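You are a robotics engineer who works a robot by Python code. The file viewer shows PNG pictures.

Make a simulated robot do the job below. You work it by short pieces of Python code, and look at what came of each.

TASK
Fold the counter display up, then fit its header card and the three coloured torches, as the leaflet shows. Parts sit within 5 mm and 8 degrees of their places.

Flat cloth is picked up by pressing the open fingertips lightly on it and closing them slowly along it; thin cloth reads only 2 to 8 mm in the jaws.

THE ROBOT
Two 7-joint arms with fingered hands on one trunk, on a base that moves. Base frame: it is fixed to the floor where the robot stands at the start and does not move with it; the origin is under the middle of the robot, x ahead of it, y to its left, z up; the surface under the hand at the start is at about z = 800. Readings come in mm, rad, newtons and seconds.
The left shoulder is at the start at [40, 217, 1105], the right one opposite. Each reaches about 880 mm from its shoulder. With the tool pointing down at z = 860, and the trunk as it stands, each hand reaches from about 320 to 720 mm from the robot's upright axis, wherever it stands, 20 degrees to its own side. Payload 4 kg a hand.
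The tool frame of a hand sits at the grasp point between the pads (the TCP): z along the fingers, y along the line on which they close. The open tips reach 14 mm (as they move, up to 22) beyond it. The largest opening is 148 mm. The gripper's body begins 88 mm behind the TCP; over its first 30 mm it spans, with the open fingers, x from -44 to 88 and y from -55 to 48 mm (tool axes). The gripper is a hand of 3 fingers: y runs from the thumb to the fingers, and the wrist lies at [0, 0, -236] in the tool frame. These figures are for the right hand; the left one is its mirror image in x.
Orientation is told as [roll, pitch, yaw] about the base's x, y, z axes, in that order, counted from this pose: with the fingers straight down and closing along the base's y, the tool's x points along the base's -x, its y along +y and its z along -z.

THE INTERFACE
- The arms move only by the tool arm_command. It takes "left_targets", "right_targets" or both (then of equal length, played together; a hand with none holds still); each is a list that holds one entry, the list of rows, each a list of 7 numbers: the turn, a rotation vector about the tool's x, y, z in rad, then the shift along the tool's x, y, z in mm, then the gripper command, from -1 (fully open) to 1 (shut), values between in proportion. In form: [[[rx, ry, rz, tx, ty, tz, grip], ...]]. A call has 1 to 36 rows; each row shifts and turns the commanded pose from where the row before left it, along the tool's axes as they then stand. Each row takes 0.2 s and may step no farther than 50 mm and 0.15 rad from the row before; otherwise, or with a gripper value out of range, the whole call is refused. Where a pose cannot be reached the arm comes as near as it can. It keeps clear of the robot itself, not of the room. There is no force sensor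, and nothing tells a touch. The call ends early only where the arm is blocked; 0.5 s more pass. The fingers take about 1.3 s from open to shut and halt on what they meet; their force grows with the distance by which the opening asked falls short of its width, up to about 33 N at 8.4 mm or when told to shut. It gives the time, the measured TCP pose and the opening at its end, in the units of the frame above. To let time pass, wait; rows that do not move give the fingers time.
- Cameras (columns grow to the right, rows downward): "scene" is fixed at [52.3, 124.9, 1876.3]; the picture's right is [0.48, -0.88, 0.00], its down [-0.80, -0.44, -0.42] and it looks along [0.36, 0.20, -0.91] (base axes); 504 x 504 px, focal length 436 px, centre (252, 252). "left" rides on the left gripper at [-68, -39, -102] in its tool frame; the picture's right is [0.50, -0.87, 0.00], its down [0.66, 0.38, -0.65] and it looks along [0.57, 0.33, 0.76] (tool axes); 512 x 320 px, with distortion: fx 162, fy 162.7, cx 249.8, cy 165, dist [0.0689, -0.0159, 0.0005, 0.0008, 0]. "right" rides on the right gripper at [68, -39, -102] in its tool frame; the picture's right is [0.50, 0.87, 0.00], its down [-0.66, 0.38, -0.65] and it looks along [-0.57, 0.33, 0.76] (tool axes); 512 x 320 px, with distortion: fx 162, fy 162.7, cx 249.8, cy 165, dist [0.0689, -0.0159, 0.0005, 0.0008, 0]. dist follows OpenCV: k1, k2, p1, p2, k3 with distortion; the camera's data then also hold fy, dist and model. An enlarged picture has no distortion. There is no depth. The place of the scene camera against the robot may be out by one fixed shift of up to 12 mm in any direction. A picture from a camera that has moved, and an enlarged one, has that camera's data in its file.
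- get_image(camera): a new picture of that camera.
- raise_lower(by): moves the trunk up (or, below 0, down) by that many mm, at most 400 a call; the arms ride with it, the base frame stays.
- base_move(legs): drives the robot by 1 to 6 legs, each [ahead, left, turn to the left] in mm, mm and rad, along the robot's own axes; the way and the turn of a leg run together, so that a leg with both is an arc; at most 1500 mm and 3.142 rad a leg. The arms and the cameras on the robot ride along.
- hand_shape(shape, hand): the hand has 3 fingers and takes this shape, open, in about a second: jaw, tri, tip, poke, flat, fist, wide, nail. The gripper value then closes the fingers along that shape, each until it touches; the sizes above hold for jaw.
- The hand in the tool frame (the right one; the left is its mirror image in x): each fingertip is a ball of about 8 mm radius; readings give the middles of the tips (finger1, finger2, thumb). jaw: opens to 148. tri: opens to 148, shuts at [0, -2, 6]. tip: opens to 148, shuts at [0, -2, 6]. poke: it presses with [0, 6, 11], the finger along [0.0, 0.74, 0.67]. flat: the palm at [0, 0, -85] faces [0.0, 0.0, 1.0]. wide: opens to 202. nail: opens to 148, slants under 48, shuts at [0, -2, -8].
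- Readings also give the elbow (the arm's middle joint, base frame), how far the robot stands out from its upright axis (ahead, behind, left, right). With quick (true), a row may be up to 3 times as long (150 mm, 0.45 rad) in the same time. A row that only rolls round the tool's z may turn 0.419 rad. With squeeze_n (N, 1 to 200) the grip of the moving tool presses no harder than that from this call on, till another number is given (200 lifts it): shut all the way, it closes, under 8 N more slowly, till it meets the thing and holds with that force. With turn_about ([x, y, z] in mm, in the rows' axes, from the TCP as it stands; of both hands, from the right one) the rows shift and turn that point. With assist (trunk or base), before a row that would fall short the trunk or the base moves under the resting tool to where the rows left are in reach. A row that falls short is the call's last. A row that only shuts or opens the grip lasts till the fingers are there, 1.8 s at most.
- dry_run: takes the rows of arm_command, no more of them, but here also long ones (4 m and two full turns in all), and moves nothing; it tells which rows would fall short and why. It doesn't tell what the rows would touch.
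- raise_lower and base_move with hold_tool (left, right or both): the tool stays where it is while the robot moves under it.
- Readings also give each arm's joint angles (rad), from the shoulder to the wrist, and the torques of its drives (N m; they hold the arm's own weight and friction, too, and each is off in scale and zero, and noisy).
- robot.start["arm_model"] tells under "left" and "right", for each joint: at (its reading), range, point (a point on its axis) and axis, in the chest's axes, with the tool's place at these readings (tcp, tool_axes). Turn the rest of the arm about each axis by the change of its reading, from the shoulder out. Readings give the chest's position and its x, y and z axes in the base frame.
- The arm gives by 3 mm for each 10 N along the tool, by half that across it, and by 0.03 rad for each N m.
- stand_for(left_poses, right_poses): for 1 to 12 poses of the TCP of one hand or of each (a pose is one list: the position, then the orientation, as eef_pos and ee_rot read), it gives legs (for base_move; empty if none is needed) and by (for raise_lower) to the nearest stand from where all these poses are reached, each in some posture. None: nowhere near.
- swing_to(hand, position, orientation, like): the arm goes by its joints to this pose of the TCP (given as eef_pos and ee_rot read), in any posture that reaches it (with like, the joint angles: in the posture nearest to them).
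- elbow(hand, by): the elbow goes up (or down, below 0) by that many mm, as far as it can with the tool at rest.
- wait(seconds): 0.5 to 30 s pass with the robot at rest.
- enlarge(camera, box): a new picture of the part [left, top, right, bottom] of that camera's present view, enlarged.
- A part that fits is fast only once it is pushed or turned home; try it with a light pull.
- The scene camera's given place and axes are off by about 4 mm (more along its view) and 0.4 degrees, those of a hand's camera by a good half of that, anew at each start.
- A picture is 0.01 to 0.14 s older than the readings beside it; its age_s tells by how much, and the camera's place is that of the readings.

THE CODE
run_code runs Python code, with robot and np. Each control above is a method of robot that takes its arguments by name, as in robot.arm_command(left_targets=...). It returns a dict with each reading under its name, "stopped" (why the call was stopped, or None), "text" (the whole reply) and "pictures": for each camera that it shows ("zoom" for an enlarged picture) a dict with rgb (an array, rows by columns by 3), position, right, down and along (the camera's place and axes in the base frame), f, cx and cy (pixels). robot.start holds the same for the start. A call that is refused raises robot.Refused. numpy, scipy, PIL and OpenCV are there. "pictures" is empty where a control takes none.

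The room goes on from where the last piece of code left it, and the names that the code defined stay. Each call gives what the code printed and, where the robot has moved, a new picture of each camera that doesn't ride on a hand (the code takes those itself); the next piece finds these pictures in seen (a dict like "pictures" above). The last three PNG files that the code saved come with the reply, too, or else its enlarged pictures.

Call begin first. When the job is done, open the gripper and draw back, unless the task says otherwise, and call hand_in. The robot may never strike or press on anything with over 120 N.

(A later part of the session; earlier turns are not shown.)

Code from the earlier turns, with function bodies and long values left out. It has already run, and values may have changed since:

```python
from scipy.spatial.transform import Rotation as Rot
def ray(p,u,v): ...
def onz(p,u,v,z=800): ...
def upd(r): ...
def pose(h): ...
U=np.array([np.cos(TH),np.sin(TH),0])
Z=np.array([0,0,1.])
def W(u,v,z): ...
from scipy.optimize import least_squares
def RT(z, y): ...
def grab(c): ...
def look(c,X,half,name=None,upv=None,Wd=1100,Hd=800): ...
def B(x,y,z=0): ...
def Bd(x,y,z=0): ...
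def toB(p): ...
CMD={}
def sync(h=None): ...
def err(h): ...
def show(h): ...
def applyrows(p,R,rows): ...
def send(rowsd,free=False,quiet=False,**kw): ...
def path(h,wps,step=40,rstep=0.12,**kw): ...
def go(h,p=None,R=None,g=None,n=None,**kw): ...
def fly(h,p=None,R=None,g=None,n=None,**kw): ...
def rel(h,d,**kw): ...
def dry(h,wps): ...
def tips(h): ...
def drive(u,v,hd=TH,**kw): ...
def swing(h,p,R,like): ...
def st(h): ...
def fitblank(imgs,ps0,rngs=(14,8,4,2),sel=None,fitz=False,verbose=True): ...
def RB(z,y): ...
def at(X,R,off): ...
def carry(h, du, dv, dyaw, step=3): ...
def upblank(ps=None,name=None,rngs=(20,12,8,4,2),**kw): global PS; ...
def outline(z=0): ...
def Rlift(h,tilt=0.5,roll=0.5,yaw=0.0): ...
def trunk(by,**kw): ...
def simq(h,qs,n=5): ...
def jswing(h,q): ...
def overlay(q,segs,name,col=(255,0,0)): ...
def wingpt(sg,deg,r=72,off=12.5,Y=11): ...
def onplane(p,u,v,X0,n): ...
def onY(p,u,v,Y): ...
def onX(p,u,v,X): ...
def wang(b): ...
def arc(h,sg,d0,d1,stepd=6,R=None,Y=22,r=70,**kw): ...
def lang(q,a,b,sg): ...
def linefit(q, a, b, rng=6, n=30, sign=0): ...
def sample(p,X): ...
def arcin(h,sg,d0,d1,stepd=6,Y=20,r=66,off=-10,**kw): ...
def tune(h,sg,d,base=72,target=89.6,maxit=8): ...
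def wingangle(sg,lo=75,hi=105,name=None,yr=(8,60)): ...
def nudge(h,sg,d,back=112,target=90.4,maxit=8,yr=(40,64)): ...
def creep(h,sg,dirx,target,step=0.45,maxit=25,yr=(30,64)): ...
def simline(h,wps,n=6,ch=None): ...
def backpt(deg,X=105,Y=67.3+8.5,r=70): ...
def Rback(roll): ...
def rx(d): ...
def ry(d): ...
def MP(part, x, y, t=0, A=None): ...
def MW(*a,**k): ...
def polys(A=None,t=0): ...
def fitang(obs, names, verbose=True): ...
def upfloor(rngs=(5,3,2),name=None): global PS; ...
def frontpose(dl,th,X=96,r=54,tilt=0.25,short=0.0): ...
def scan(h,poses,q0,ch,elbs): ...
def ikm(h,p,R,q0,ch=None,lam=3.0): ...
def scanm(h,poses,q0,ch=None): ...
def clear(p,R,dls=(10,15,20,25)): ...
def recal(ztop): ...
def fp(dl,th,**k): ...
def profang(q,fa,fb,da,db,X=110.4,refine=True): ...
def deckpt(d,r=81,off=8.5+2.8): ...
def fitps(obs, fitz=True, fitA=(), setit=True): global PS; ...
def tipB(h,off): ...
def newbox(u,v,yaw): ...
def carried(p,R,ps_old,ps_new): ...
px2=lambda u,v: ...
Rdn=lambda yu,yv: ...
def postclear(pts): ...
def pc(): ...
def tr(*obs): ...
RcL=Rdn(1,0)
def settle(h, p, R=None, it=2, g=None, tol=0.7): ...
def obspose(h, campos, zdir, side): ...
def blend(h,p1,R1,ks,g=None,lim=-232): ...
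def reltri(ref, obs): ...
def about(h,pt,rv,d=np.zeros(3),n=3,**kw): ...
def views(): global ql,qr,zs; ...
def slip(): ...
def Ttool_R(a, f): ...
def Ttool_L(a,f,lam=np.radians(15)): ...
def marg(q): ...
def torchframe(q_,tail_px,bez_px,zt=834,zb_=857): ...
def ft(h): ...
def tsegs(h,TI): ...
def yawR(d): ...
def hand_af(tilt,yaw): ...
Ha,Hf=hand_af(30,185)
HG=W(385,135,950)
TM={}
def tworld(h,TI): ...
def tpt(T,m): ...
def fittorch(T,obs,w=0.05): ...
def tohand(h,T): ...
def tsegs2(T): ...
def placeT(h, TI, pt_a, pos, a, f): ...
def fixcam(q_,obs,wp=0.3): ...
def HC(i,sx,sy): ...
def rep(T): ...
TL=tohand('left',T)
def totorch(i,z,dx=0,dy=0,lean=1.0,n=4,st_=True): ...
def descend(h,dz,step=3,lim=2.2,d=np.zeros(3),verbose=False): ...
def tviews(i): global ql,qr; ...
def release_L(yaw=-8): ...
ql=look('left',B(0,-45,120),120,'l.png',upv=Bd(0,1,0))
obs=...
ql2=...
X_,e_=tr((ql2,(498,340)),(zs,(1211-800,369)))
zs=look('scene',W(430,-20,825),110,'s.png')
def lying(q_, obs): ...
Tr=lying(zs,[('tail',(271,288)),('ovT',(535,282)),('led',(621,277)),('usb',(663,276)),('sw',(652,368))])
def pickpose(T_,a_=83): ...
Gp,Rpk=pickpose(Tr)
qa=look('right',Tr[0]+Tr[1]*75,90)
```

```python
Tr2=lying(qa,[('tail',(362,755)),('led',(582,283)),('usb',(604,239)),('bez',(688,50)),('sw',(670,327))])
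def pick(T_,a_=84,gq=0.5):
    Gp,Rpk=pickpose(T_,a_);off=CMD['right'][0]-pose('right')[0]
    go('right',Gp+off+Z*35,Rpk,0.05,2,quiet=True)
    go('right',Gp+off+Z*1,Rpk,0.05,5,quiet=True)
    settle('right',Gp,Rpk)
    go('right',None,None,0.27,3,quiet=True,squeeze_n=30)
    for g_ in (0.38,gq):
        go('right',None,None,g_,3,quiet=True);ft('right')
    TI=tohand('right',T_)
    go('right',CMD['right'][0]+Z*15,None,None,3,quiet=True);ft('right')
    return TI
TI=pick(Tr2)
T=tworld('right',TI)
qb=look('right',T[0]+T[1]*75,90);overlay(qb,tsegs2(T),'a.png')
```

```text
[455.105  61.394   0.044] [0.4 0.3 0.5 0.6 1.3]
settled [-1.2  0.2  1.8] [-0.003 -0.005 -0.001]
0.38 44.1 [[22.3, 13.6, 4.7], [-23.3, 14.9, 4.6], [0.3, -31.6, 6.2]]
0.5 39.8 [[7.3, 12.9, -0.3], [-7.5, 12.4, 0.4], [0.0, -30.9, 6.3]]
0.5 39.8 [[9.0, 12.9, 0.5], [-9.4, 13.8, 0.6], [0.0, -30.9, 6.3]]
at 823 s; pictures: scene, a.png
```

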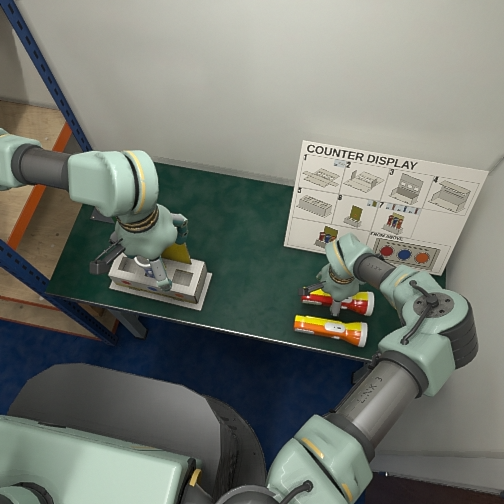

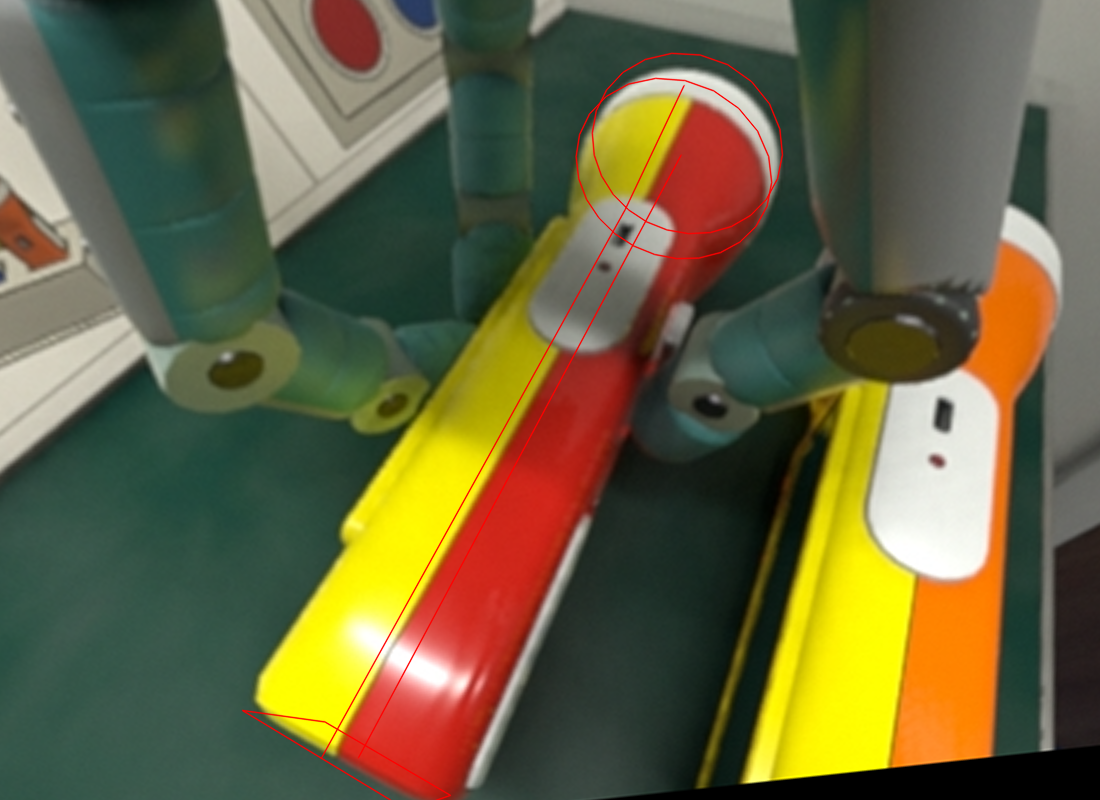

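```python
go('right',CMD['right'][0]+Z*12,None,None,3,quiet=True);ft('right')
upd(robot.wait(seconds=2));ft('right')
T=tworld('right',TI)
qb=look('right',T[0]+T[1]*75,90);overlay(qb,tsegs2(T),'a.png')
```

```text
0.5 39.8 [[9.0, 12.9, 0.5], [-10.1, 13.5, 1.3], [0.0, -30.9, 6.3]]
0.5 39.6 [[9.0, 14.6, 0.7], [-10.1, 13.5, 1.3], [0.0, -30.9, 6.3]]
at 826 s; pictures: scene, a.png
```

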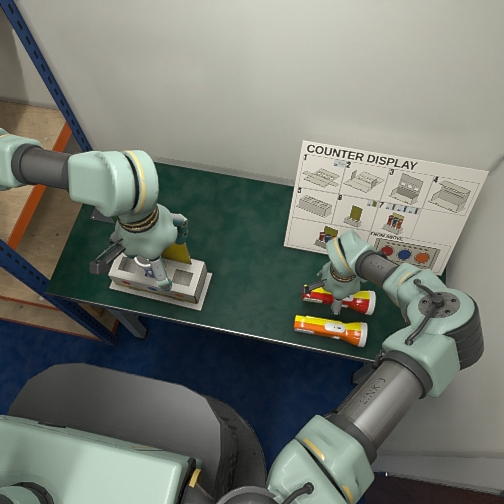

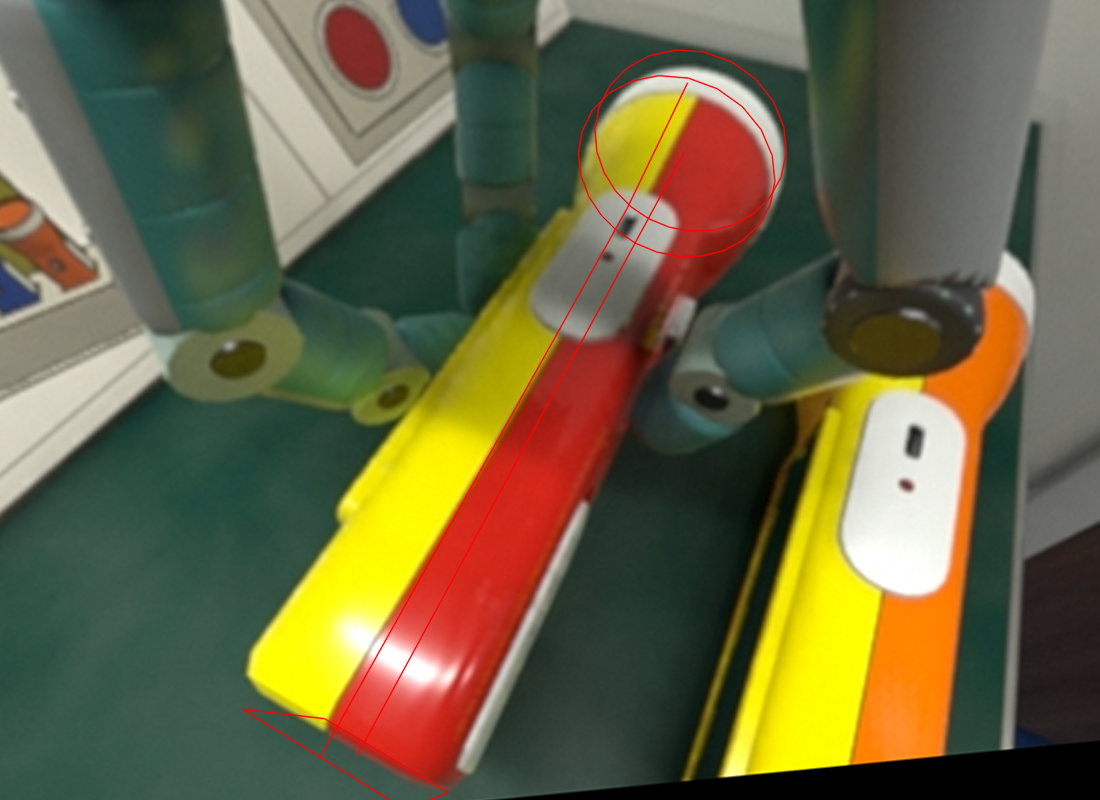

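```python
def tohandover(creep=10,tilt=22):
    global Ha,Hf,HG,TI
    Q=Rot.from_rotvec([0,np.radians(creep),0]).as_matrix()
    if (Q@TI['a'])[2]<TI['a'][2]: Q=Q.T
    c_=TI['o']+TI['a']*84;TI=dict(o=c_+Q@(TI['o']-c_),a=Q@TI['a'],f=Q@TI['f'])
    Ha,Hf=hand_af(tilt,185);HG=W(392,140,960)
    PY=W(430,140,965)
    wp=[(CMD['right'][0]+Z*70,None,None),(PY,Ttool_R(*hand_af(90,0)),None),(PY,Ttool_R(*hand_af(82,-90)),None),(PY,Ttool_R(*hand_af(65,-175)),None),(*placeT('right',TI,84,HG,Ha,Hf),None)]
    path('right',wp,step=35,rstep=0.14);ft('right')
    T_=tworld('right',TI);RH=Ttool_L(T_[1],T_[2],LAM);PH=T_[0]+T_[1]*159-RH[:,2]*6
    fly('left',PH+T_[1]*60,RH,-0.1)
    return T_,RH
LAM=np.radians(17)
T,RH=tohandover()
def hviews():
    global ql,zs,qb
    ql=look('left',T[0]+T[1]*130,75,upv=-pose('left')[1][:,2]);overlay(ql,tsegs2(T),'l.png')
    zs=look('scene',T[0]+T[1]*120,110);overlay(zs,tsegs2(T),'s.png')
    qb=look('right',T[0]+T[1]*75,90,upv=-pose('right')[1][:,2]);overlay(qb,tsegs2(T),'a.png')
hviews()
```

```text
right uvz [385.8 132.6 961.5] B [294.  -82.6 158.5] err [ 1.1 -0.5  0. ] [ 0.004 -0.002  0.002] open 40.0 q [ 0.74  0.89 -1.24  1.3  -0.86  1.41 -0.82] elb [ 167. -171. 1144.]
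0.5 40.0 [[10.4, 13.4, 0.5], [-11.3, 13.0, 1.0], [0.0, -30.9, 6.3]]
left uvz [ 390.   189.6 1089.3] B [236.9 -81.  286.3] err [ 0.2 -2.1 -1.5] [ 0.002 -0.001 -0.004] open 80.8 q [ 1.07 -0.05 -0.84  1.48  2.22 -2.4  -0.9 ] elb [ 316.  491. 1166.]
at 839 s; pictures: scene, l.png, s.png, a.png
```

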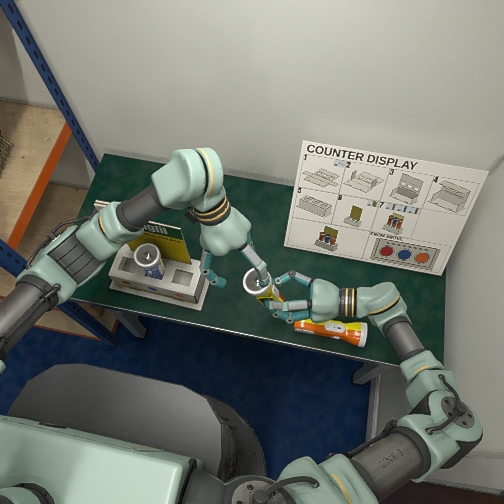

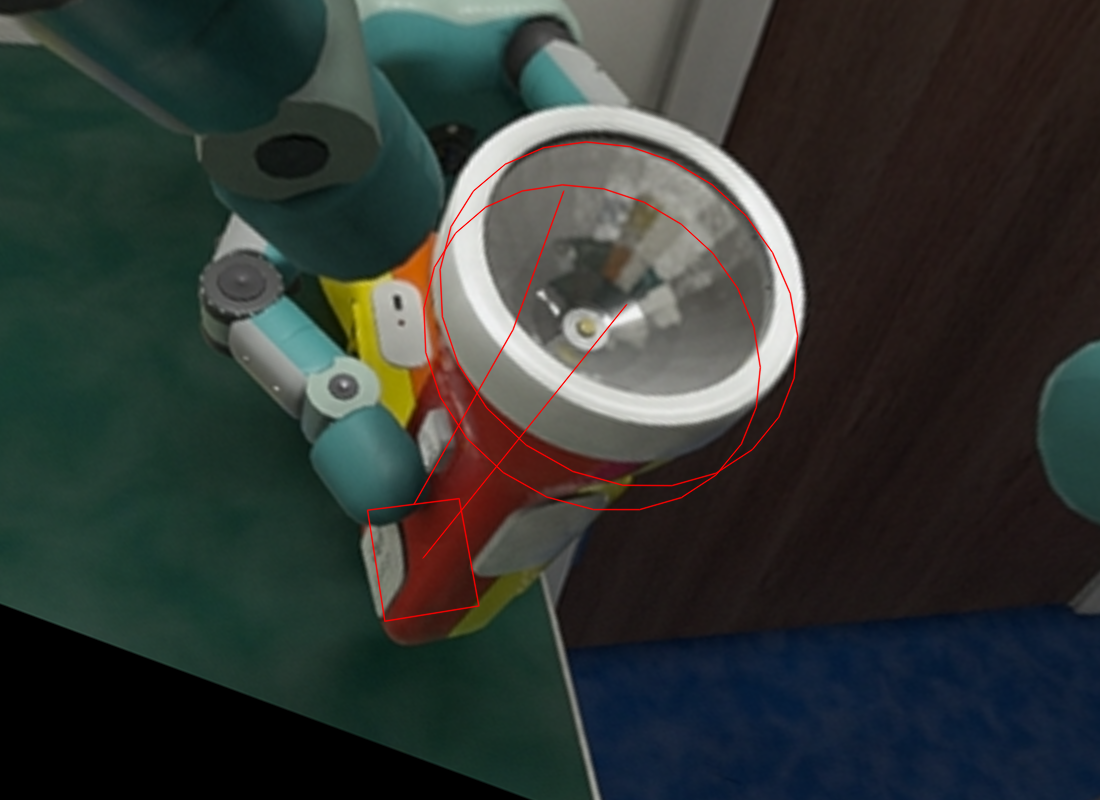

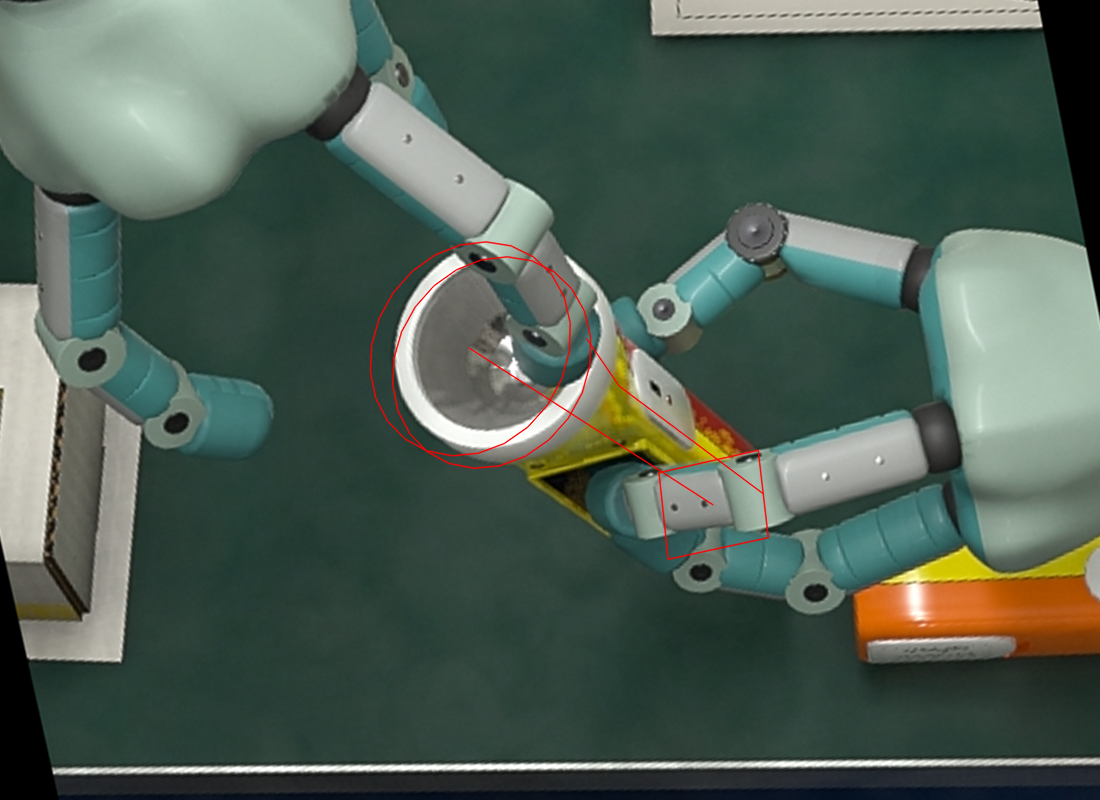

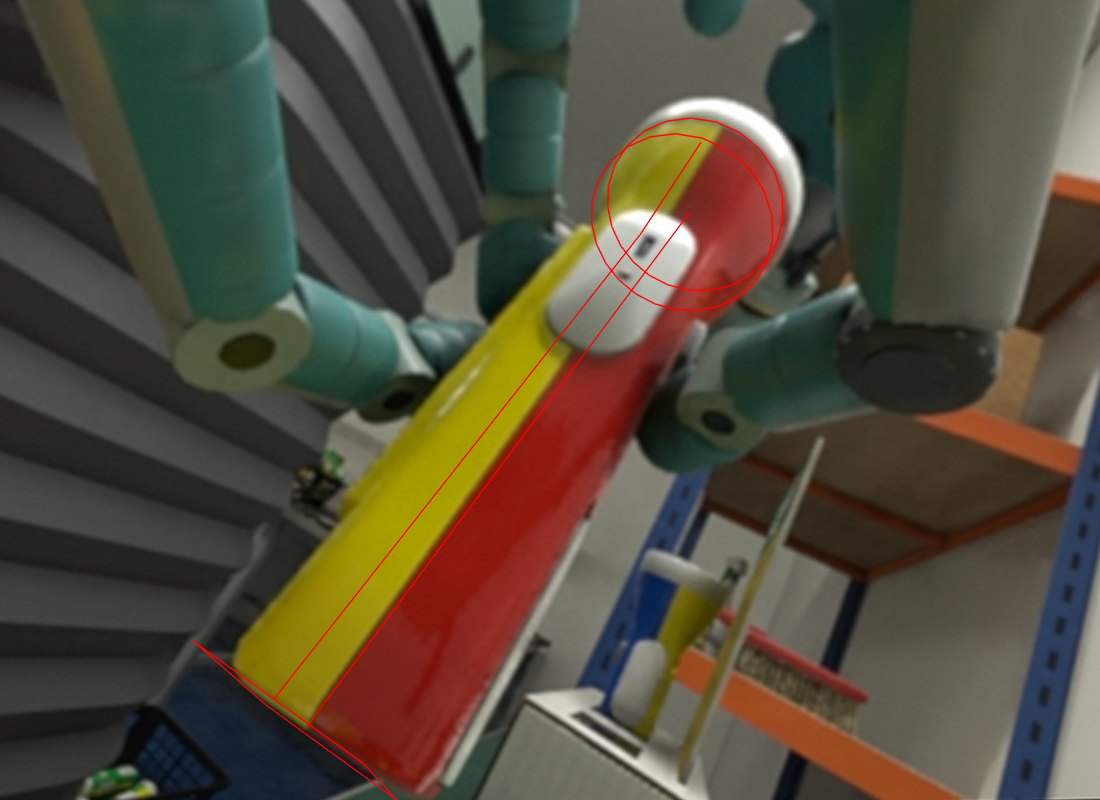

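```python
def fit2(T,obs,ref=None,sig=2.0,w=0.02):
    o,a,f=T;c_=o+a*90;cams=[]
    for q_,_,_ in obs:
        if not any(q_ is c for c in cams): cams.append(q_)
    def mk(d):
        Q=Rot.from_rotvec(d[3:6]/80).as_matrix();return c_+d[:3]+Q@(o-c_),Q@a,Q@f
    def res(d):
        T_=mk(d);out=[]
        for q_,m,px_ in obs:
            k_=[i for i,c in enumerate(cams) if c is q_][0]
            X_=tpt(T_,TM[m] if isinstance(m,str) else m)+d[6+3*k_:9+3*k_];o_,d_=ray(q_,*px_);out.append(np.cross(X_-o_,d_/np.linalg.norm(d_)))
        return np.r_[np.concatenate(out),d[:6]*w,np.concatenate([d[6+3*i:9+3*i]*0.7/(0.5 if c is ref else sig) for i,c in enumerate(cams)])]
    s_=least_squares(res,np.zeros(6+3*len(cams)),loss='soft_l1')
    print('shift',np.round(s_.x[:3],1),'rot',np.round(np.degrees(s_.x[3:6]/80),1),'res',np.round(np.linalg.norm(s_.fun[:3*len(obs)].reshape(-1,3),axis=1),1),'offs',np.round(s_.x[6:],1))
    return mk(s_.x)
obs=[(ql,'top',(630,262)),(ql,'tailR',(452,636)),(ql,'sw',(432,438)),(ql,'bezR',(660,460)),(zs,'top',(495,343)),(zs,'led',(670,398)),(zs,'usb',(655,387)),(qb,'tail',(310,725)),(qb,'bez',(720,127)),(qb,'led',(624,275)),(qb,'usb',(645,246))]
T2=fit2(T,obs,ref=ql)
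print({k:np.round(v,3) for k,v in tohand('right',T2).items()})
T3=fit2(T,obs[:4],ref=ql,w=0.05)
print({k:np.round(v,3) for k,v in tohand('right',T3).items()})
overlay(ql,tsegs2(T2),'l.png');overlay(qb,tsegs2(T2),'a.png')
```

```text
shift [-1.1 -0.5  2.2] rot [3.1 2.8 4.4] res [0.2 1.6 1.3 0.3 2.  1.1 0.7 0.5 0.6 0.3 0.4] offs [-0.3  0.1 -0.   1.8 -3.4  0.7  3.8  0.8 -0.4]
{'o': array([81.802, -7.106, -3.025]), 'a': array([-0.994,  0.005,  0.108]), 'f': array([ 0.004, -0.997,  0.08 ])}
shift [-2.   1.7  4.6] rot [3.2 2.8 2. ] res [0.6 0.2 0.8 0.5] offs [-0.  0.  0.]
{'o': array([78.953, -5.813, -1.082]), 'a': array([-0.994, -0.009,  0.107]), 'f': array([ 0.014, -0.999,  0.04 ])}
at 839 s; pictures: l.png, a.png
```

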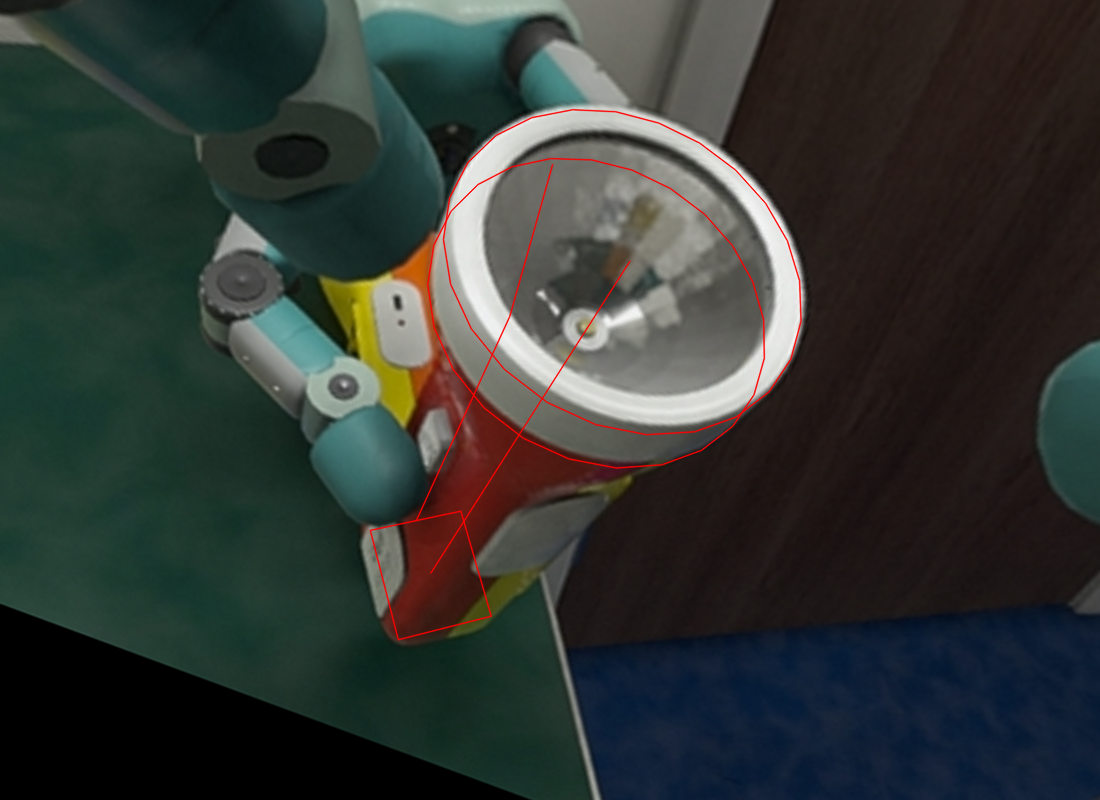

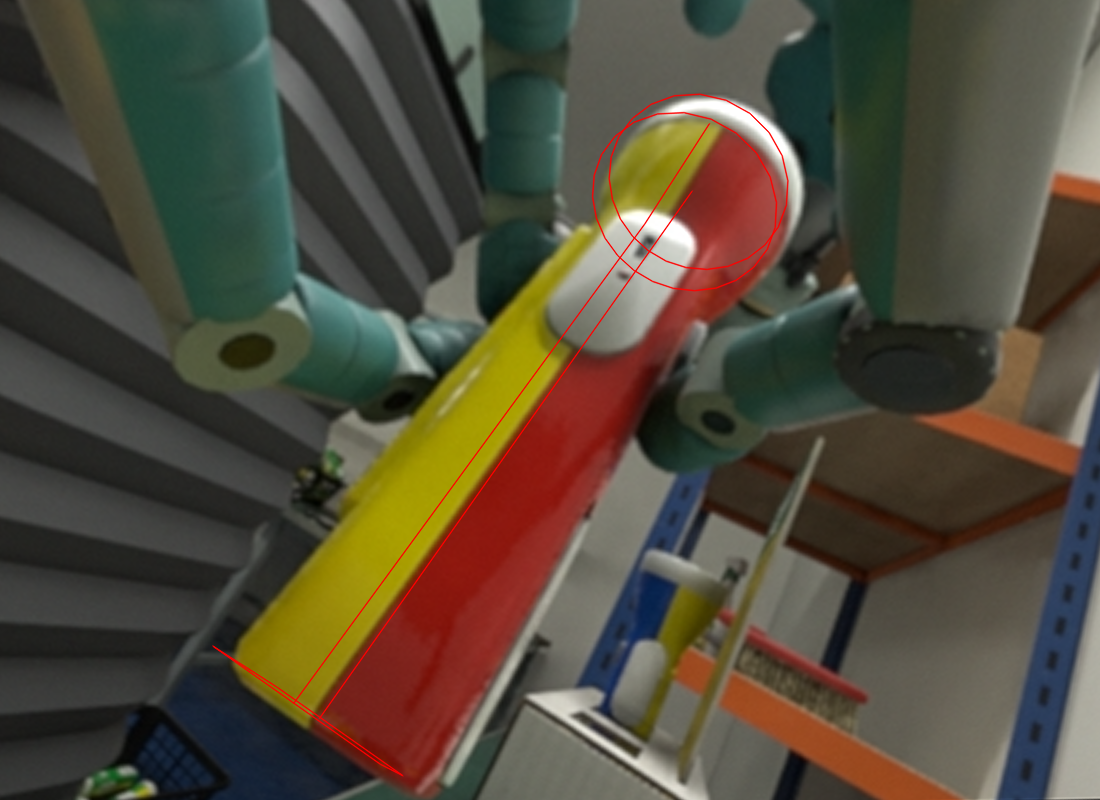

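```python
def take(T_,yaw,a_=159):
    f_=Rot.from_rotvec(T_[1]*np.radians(yaw)).as_matrix()@T_[2]
    RH=Ttool_L(T_[1],f_,LAM);PH=T_[0]+T_[1]*a_-RH[:,2]*6
    off=CMD['left'][0]-pose('left')[0]
    path('left',[(PH+T_[1]*35+off,RH,-0.1,3),(PH+off,RH,-0.1,5)],quiet=True)
    settle('left',PH,RH,it=1,tol=1.5)
    go('left',None,None,0.2,5,quiet=True,squeeze_n=25);ft('left')
    for g in (0.3,0.39):
        go('left',None,None,g,3,quiet=True);ft('left')
T=T2
take(T,7)
ft('right')
hviews()
```

```text
settled [-0.3  0.  -0.2] [-0.002 -0.003  0.005]
0.20000000000000004 59.5 [[-32.9, 18.8, 6.5], [31.9, 19.1, 5.6], [0.1, -37.7, 6.2]]
0.3 55.0 [[-28.9, 17.2, 5.0], [28.9, 16.9, 4.7], [-0.5, -33.9, 5.2]]
0.39 54.2 [[-28.9, 17.2, 5.0], [29.0, 15.2, 5.2], [0.1, -32.5, 4.5]]
0.5 39.9 [[10.4, 13.4, 0.5], [-10.6, 13.8, 0.9], [0.0, -30.9, 6.3]]
at 846 s; pictures: scene, l.png, s.png, a.png
```

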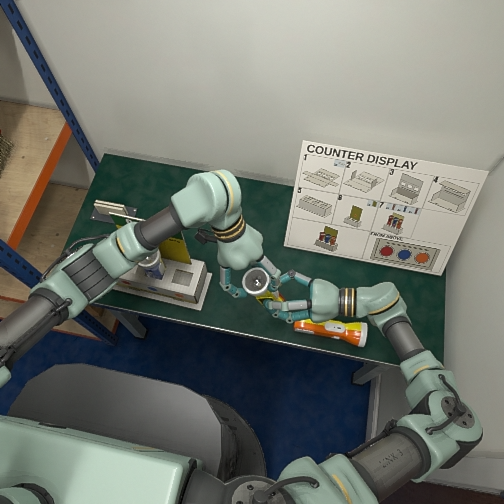

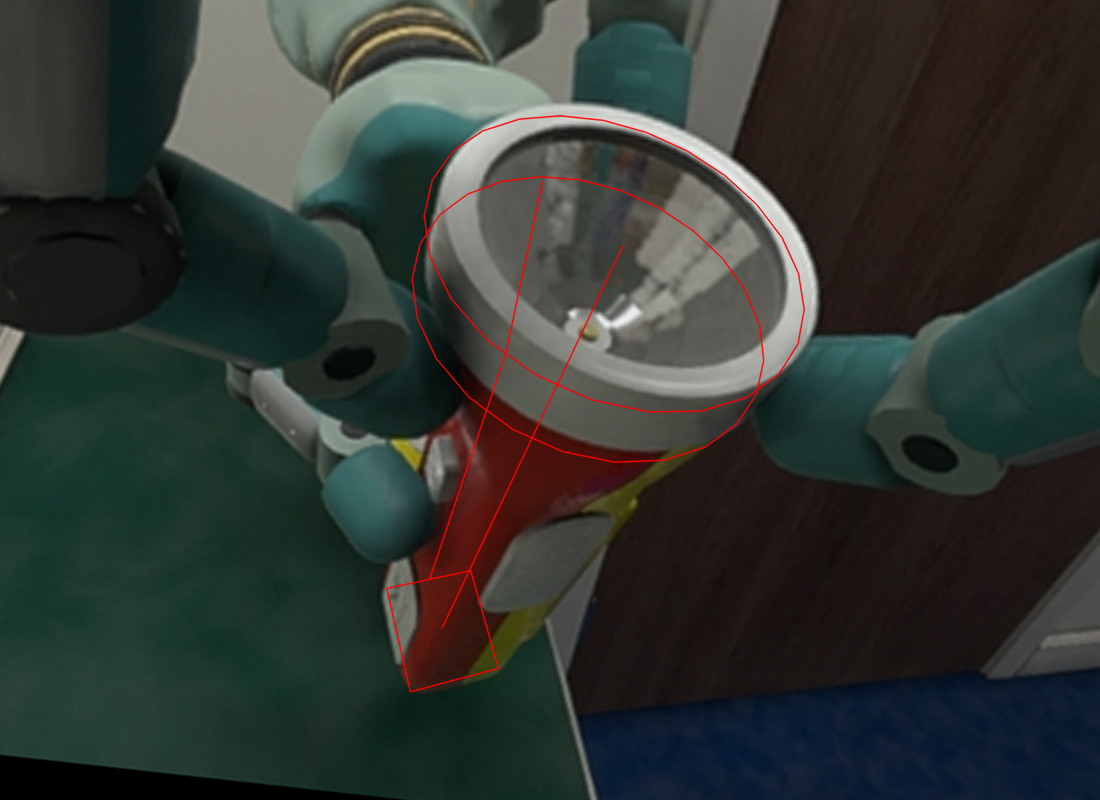

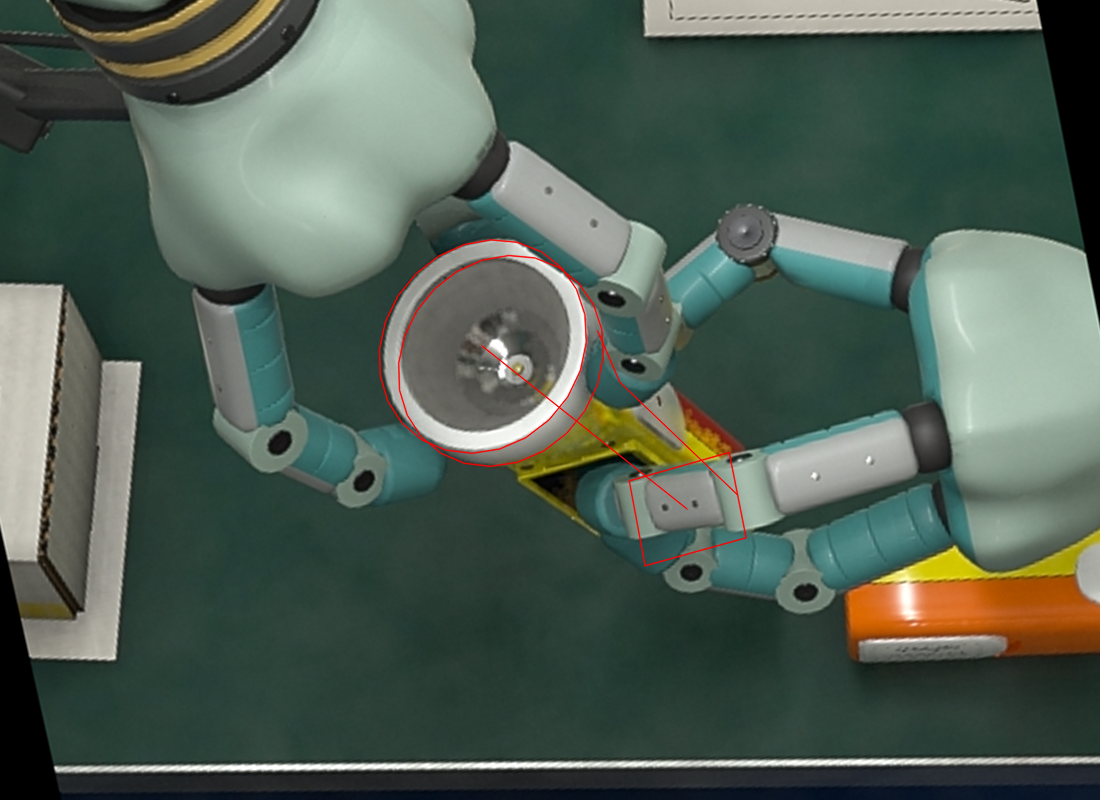

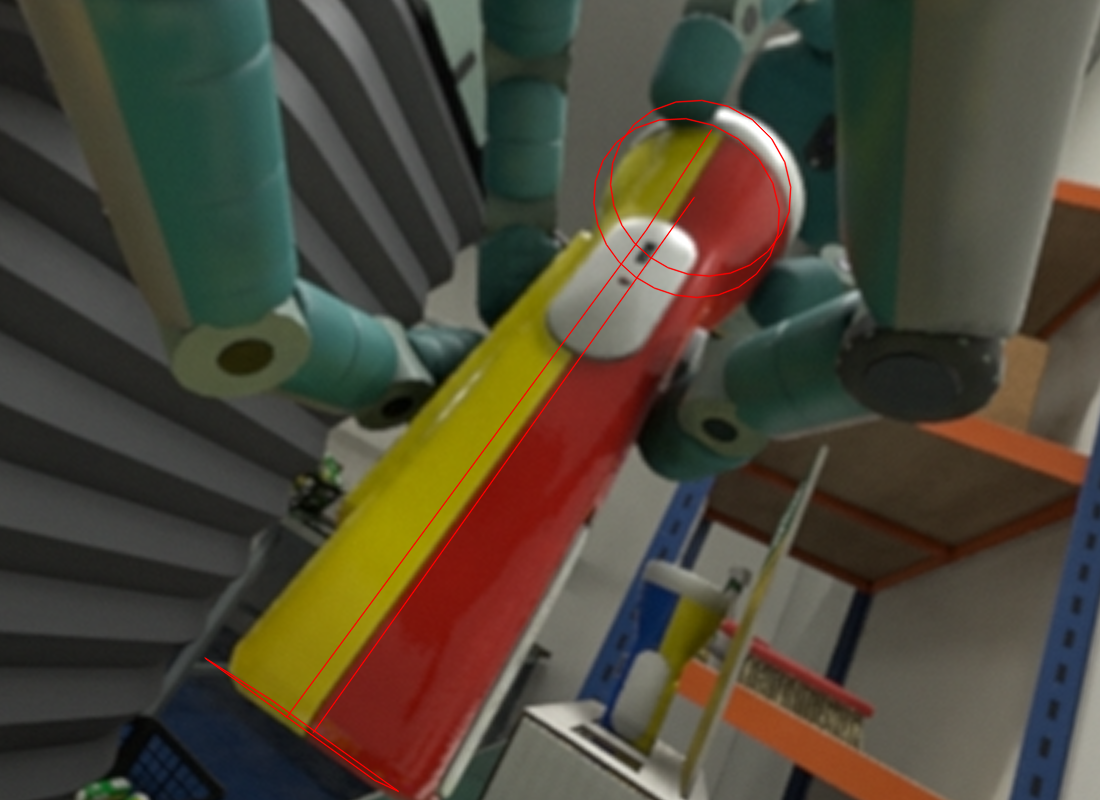

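```python
TM.update(tail=np.array([1,0,19.]),tailR=np.array([1,0,-19.]),top=np.array([170.,0,0]))
def letgo_and_turn():
    global TL
    go('right',None,None,0.25,4,quiet=True)
    go('right',None,None,0.0,3,quiet=True);ft('left')
    sync('right');p,R=CMD['right']
    fly('right',p-R[:,2]*75+Z*15,R,0.0,4)
    PU=W(385,215,1070)
    path('left',[(*placeT('left',TL,157,PU,Z,yawR(y_)@(-U)),None) for y_ in (185,270,357.5)],step=25,rstep=0.12);ft('left')
TL=tohand('left',T);TL['o']=TL['o']+np.array([0,1.0,0]);print({k:np.round(v,3) for k,v in TL.items()})
letgo_and_turn()
go('left',*placeT('left',TL,0,B(170,-62,200),Z,Bd(0,-1,0)),None,4)
drive(-90,300)
wps=[placeT('left',TL,0,B(0,-72,200),Z,Bd(0,-1,0)),placeT('left',TL,0,B(-76,-66,200),Z,Bd(0,-1,0)),placeT('left',TL,0,B(-74,-62,90),Z,Bd(0,-1,0))]
simline('left',wps)
go('left',*wps[0],None,8);print(pc())
go('left',*wps[1],None,4);print(pc());ft('left')
zs=look('scene',B(-40,-55,170),130,'s.png')
```

```text
{'o': array([ -0.566, -45.143, 157.392]), 'a': array([ 0.004,  0.29 , -0.957]), 'f': array([ 0.126, -0.95 , -0.287])}
0.39 54.2 [[-28.9, 17.2, 5.0], [29.0, 15.2, 5.2], [0.1, -32.5, 4.5]]
right uvz [392.9  59.5 991.4] B [366.7 -72.2 188.4] err [ 0.8 -0.5  0.6] [ 0.    -0.     0.002] open 74.1 q [ 0.8   0.97 -1.24  1.19 -0.91  1.65 -0.92] elb [ 163. -191. 1172.]
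left uvz [ 382.2  215.8 1076.9] B [211.1 -90.  273.9] err [-0.4  1.   0.2] [-0.002  0.003 -0.003] open 54.2 q [ 1.62 -0.03 -1.68  1.81  1.92 -1.89  2.54] elb [ 351.  487. 1336.]
0.39 54.2 [[-29.2, 15.3, 4.7], [29.0, 15.2, 5.2], [0.1, -32.5, 4.5]]
left uvz [ 409.7  258.9 1165.4] B [166.7 -64.4 362.4] err [ 0.1  3.6 -1.3] [-0.002  0.001 -0.003] open 54.2 q [ 1.8   0.1  -1.59  1.82  2.13 -1.93  2.42] elb [ 345.  534. 1407.]
base [-87.74  300.612   0.   ] 0.292 None [528.0, 276.0, 283.0, 575.0]
[ 1.72  0.58 -1.52  2.01  2.09 -1.97  2.14] res 0.0 elb [ 271.  689. 1371.]
[ 1.68  0.77 -1.47  2.01  2.08 -1.98  1.96] res 0.0 elb [ 233.  747. 1355.]
[ 1.41  0.77 -1.48  2.01  1.75 -1.85  1.9 ] res 0.0 elb [ 233.  745. 1278.]
left uvz [ 407.6  422.2 1167.9] B [  3.7 -74.  364.9] err [ 0.2 -3.4  1.2] [-0.004  0.001 -0.003] open 54.2 q [ 1.74  0.57 -1.54  2.01  2.1  -1.96  2.14] elb [ 268.  688. 1380.]
131
left uvz [ 417.8  500.3 1168.4] B [-74.7 -67.3 365.4] err [ 1.  -1.   1.7] [-0.002  0.001 -0.003] open 54.2 q [ 1.71  0.76 -1.49  2.02  2.09 -1.97  1.96] elb [ 232.  752. 1362.]
127
0.39 54.2 [[-29.2, 15.3, 4.7], [29.0, 15.2, 5.2], [0.1, -32.5, 4.5]]
at 865 s; pictures: scene, s.png
```

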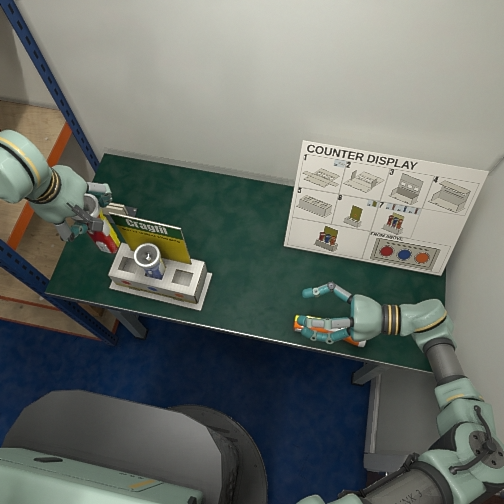

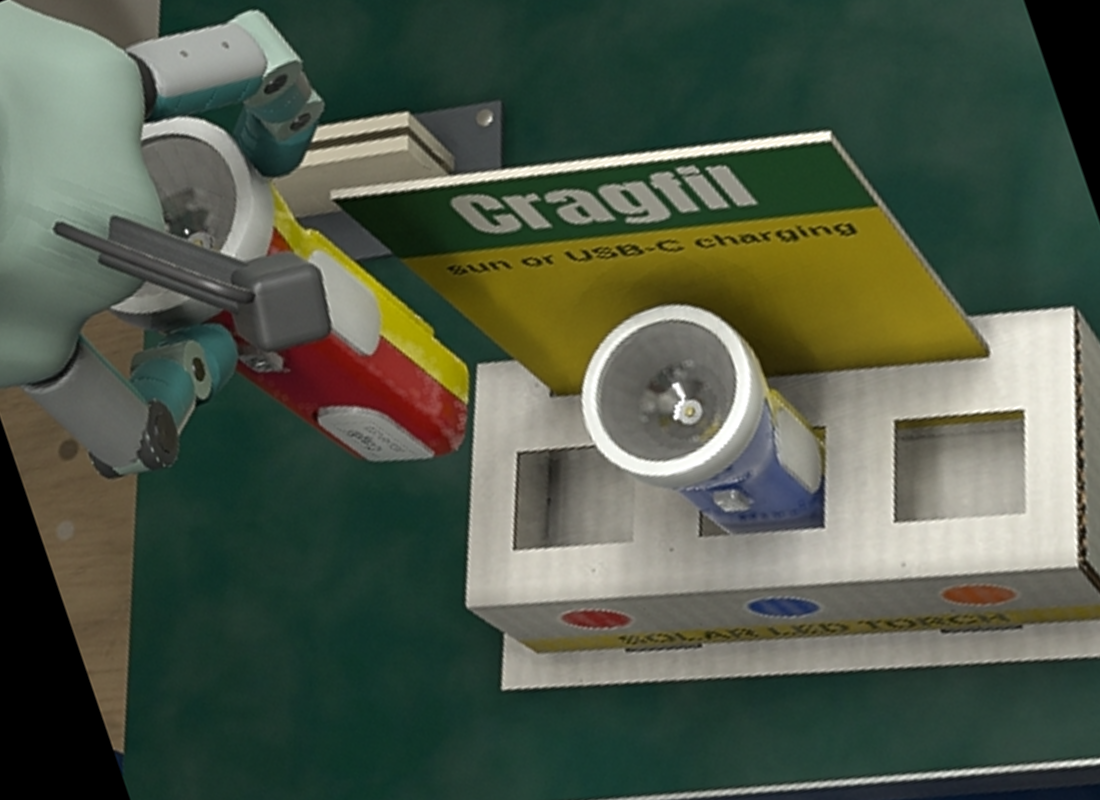

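```python
go('left',*placeT('left',TL,0,B(-72,-60,84),Z,Bd(0,-1,0)),None,10);print(pc())
po,Ro=obspose('right',B(262,-88,155),Bd(-0.72,0.22,-0.66),Bd(0.2,1,0))
sync('right')
fly('right',po+Z*45+Bd(40,0,0),Ro,0.8,None)
fly('right',po,Ro,0.8,3)
T=tworld('left',TL);rep(T)
qr=look('right',B(-70,-60,130),110);overlay(qr,tsegs2(T),'r.png')
zs=look('scene',B(-70,-55,120),100);overlay(zs,tsegs2(T),'s.png')
ql=look('left',B(-70,-55,80),60,upv=Bd(0,1,0));overlay(ql,tsegs2(T),'l.png')
```

```text
left uvz [ 422.6  494.7 1052.7] B [-69.3 -62.3 249.7] err [-0.  -2.3  2. ] [-0.002  0.001 -0.003] open 54.2 q [ 1.42  0.75 -1.5   2.01  1.75 -1.84  1.92] elb [ 236.  746. 1280.]
126
right uvz [328.8 218.7 932.1] B [ 210.6 -143.5  129.1] err [-2.2 -1.5  0.2] [0.002 0.001 0.   ] open 14.2 q [ 0.86  0.92 -1.47  2.05 -2.25  0.59  0.2 ] elb [ 142. -187. 1162.]
right uvz [330.6 258.7 887.8] B [ 170.5 -143.4   84.8] err [-2.1 -1.4  0.9] [0.002 0.001 0.002] open 14.2 q [ 0.76  0.78 -1.45  1.94 -2.38  0.59  0.24] elb [ 152. -150. 1121.]
tail [-70.2 -59.6  85.7] top [-70.8 -59.5 256.7] yaw -0.2
at 872 s; pictures: scene, r.png, s.png, l.png
```

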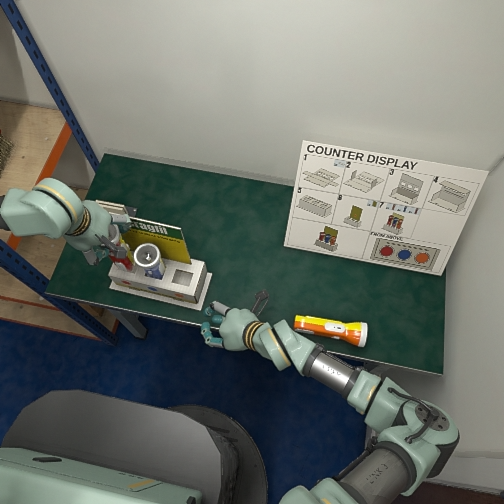

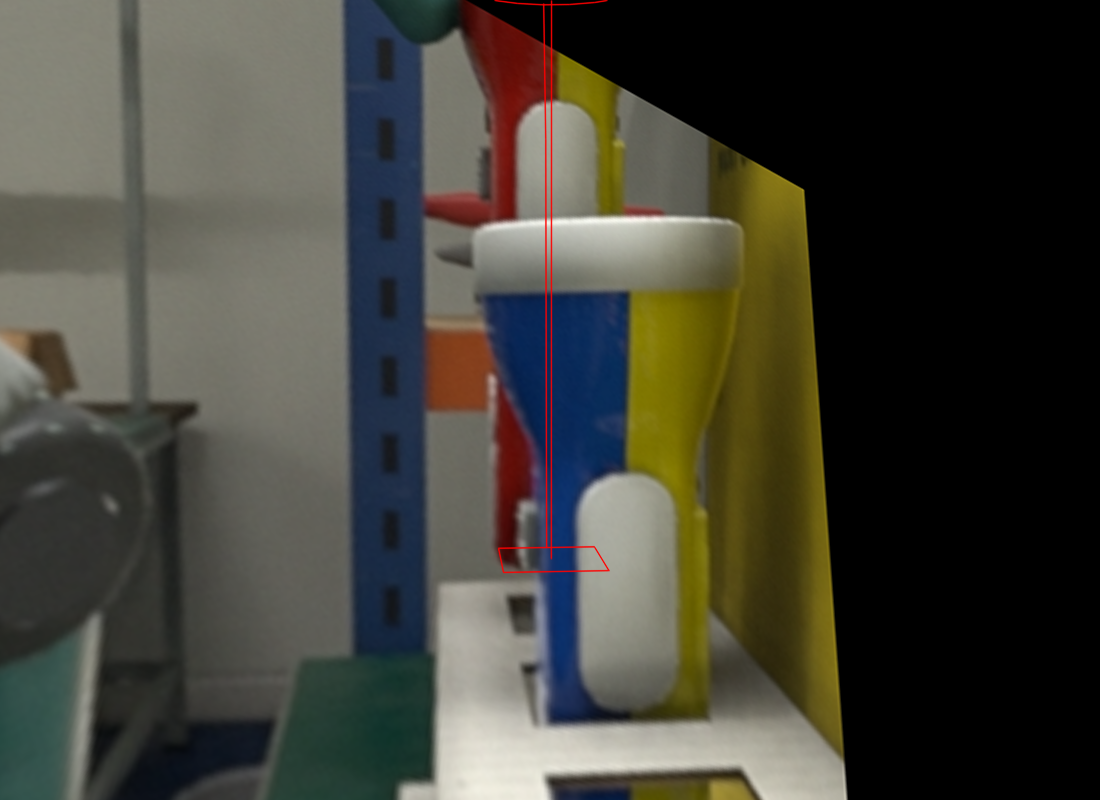

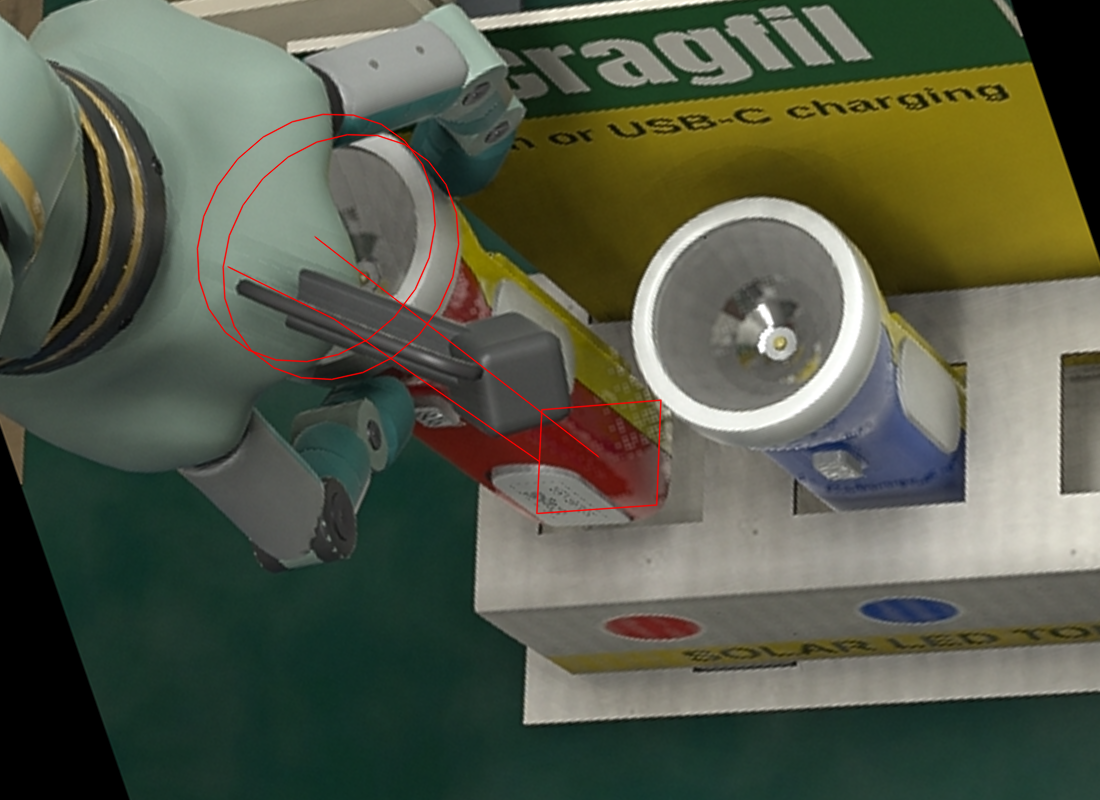

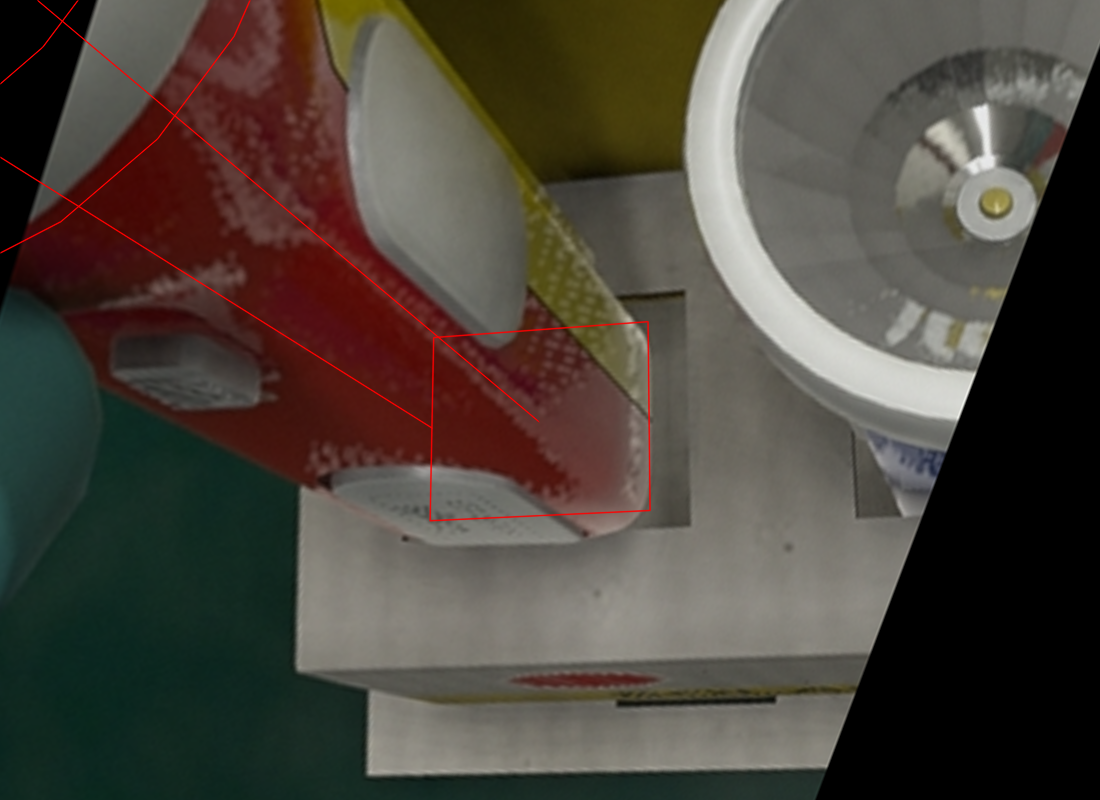

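```python
ql2=fixcam(ql,[(HC(-1,-1,-1),(403,541)),(HC(-1,1,-1),(691,526)),(HC(-1,1,1),(686,291)),(HC(0,-1,-1),(856,518))],wp=1.0)
zs2=fixcam(zs,[(HC(-1,-1,-1),(538,534)),(HC(-1,1,-1),(702,521)),(HC(0,-1,-1),(793,515)),(HC(0,1,-1),(965,501)),(HC(1,-1,-1),(1060,494))],wp=1.0)
qr2=fixcam(qr,[(HC(0,1,-1),(536,726)),(HC(0,1,1),(712,719)),(HC(0,-1,-1),(521,665)),(HC(-1,-1,-1),(507,596)),(HC(-1,1,-1),(514,634)),(HC(1,-1,-1),(546,776)),(HC(1,-1,1),(744,770))],wp=1.0)
TM.update(ovTR=np.array([71,0,-22.5]),ovHRb=np.array([124,0,-20.5]),labR=np.array([4.5,16,-11.5]),ovHR=np.array([123.5,0,-22]))
T=fit2(T,[(ql2,'tailR',(651,420)),(ql2,'ovHRb',(347,92)),(ql2,'labR',(587,535)),(ql2,'sw',(200,385)),(zs2,'tailR',(670,445)),(zs2,'bezR',(461,260)),(zs2,'labR',(633,519)),(qr2,'ovHR',(558,101)),(qr2,'sw',(481,173))],sig=0.4)
rep(T)
TL=tohand('left',T);print({k:np.round(v,3) for k,v in TL.items()})
overlay(ql2,tsegs2(T),'l.png');overlay(qr2,tsegs2(T),'r.png')
```

```text
cam shift [ 0.1  0.1 -0.2] deg [-0.68 -0.13 -0.22] rms 1.6
cam shift [ 0.  0. -0.] deg [ 0.06  0.09 -0.29] rms 0.6
cam shift [-0.6  0.1 -0.2] deg [-0.44  1.07  0.06] rms 1.8
shift [-0.1 -0.2 -3.1] rot [ 0.1 -0.3 -1.6] res [0.8 1.  1.  0.1 3.  0.9 1.1 0.9 1. ] offs [-0.4 -0.  -0.   0.  -0.  -0.   0.4  0.1  0.1]
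tail [-70.1 -59.3  82.6] top [-70.6 -60.1 253.6] yaw -1.8
{'o': array([ -0.675, -45.714, 160.462]), 'a': array([ 0.004,  0.285, -0.959]), 'f': array([ 0.154, -0.947, -0.281])}
at 872 s; pictures: l.png, r.png
```

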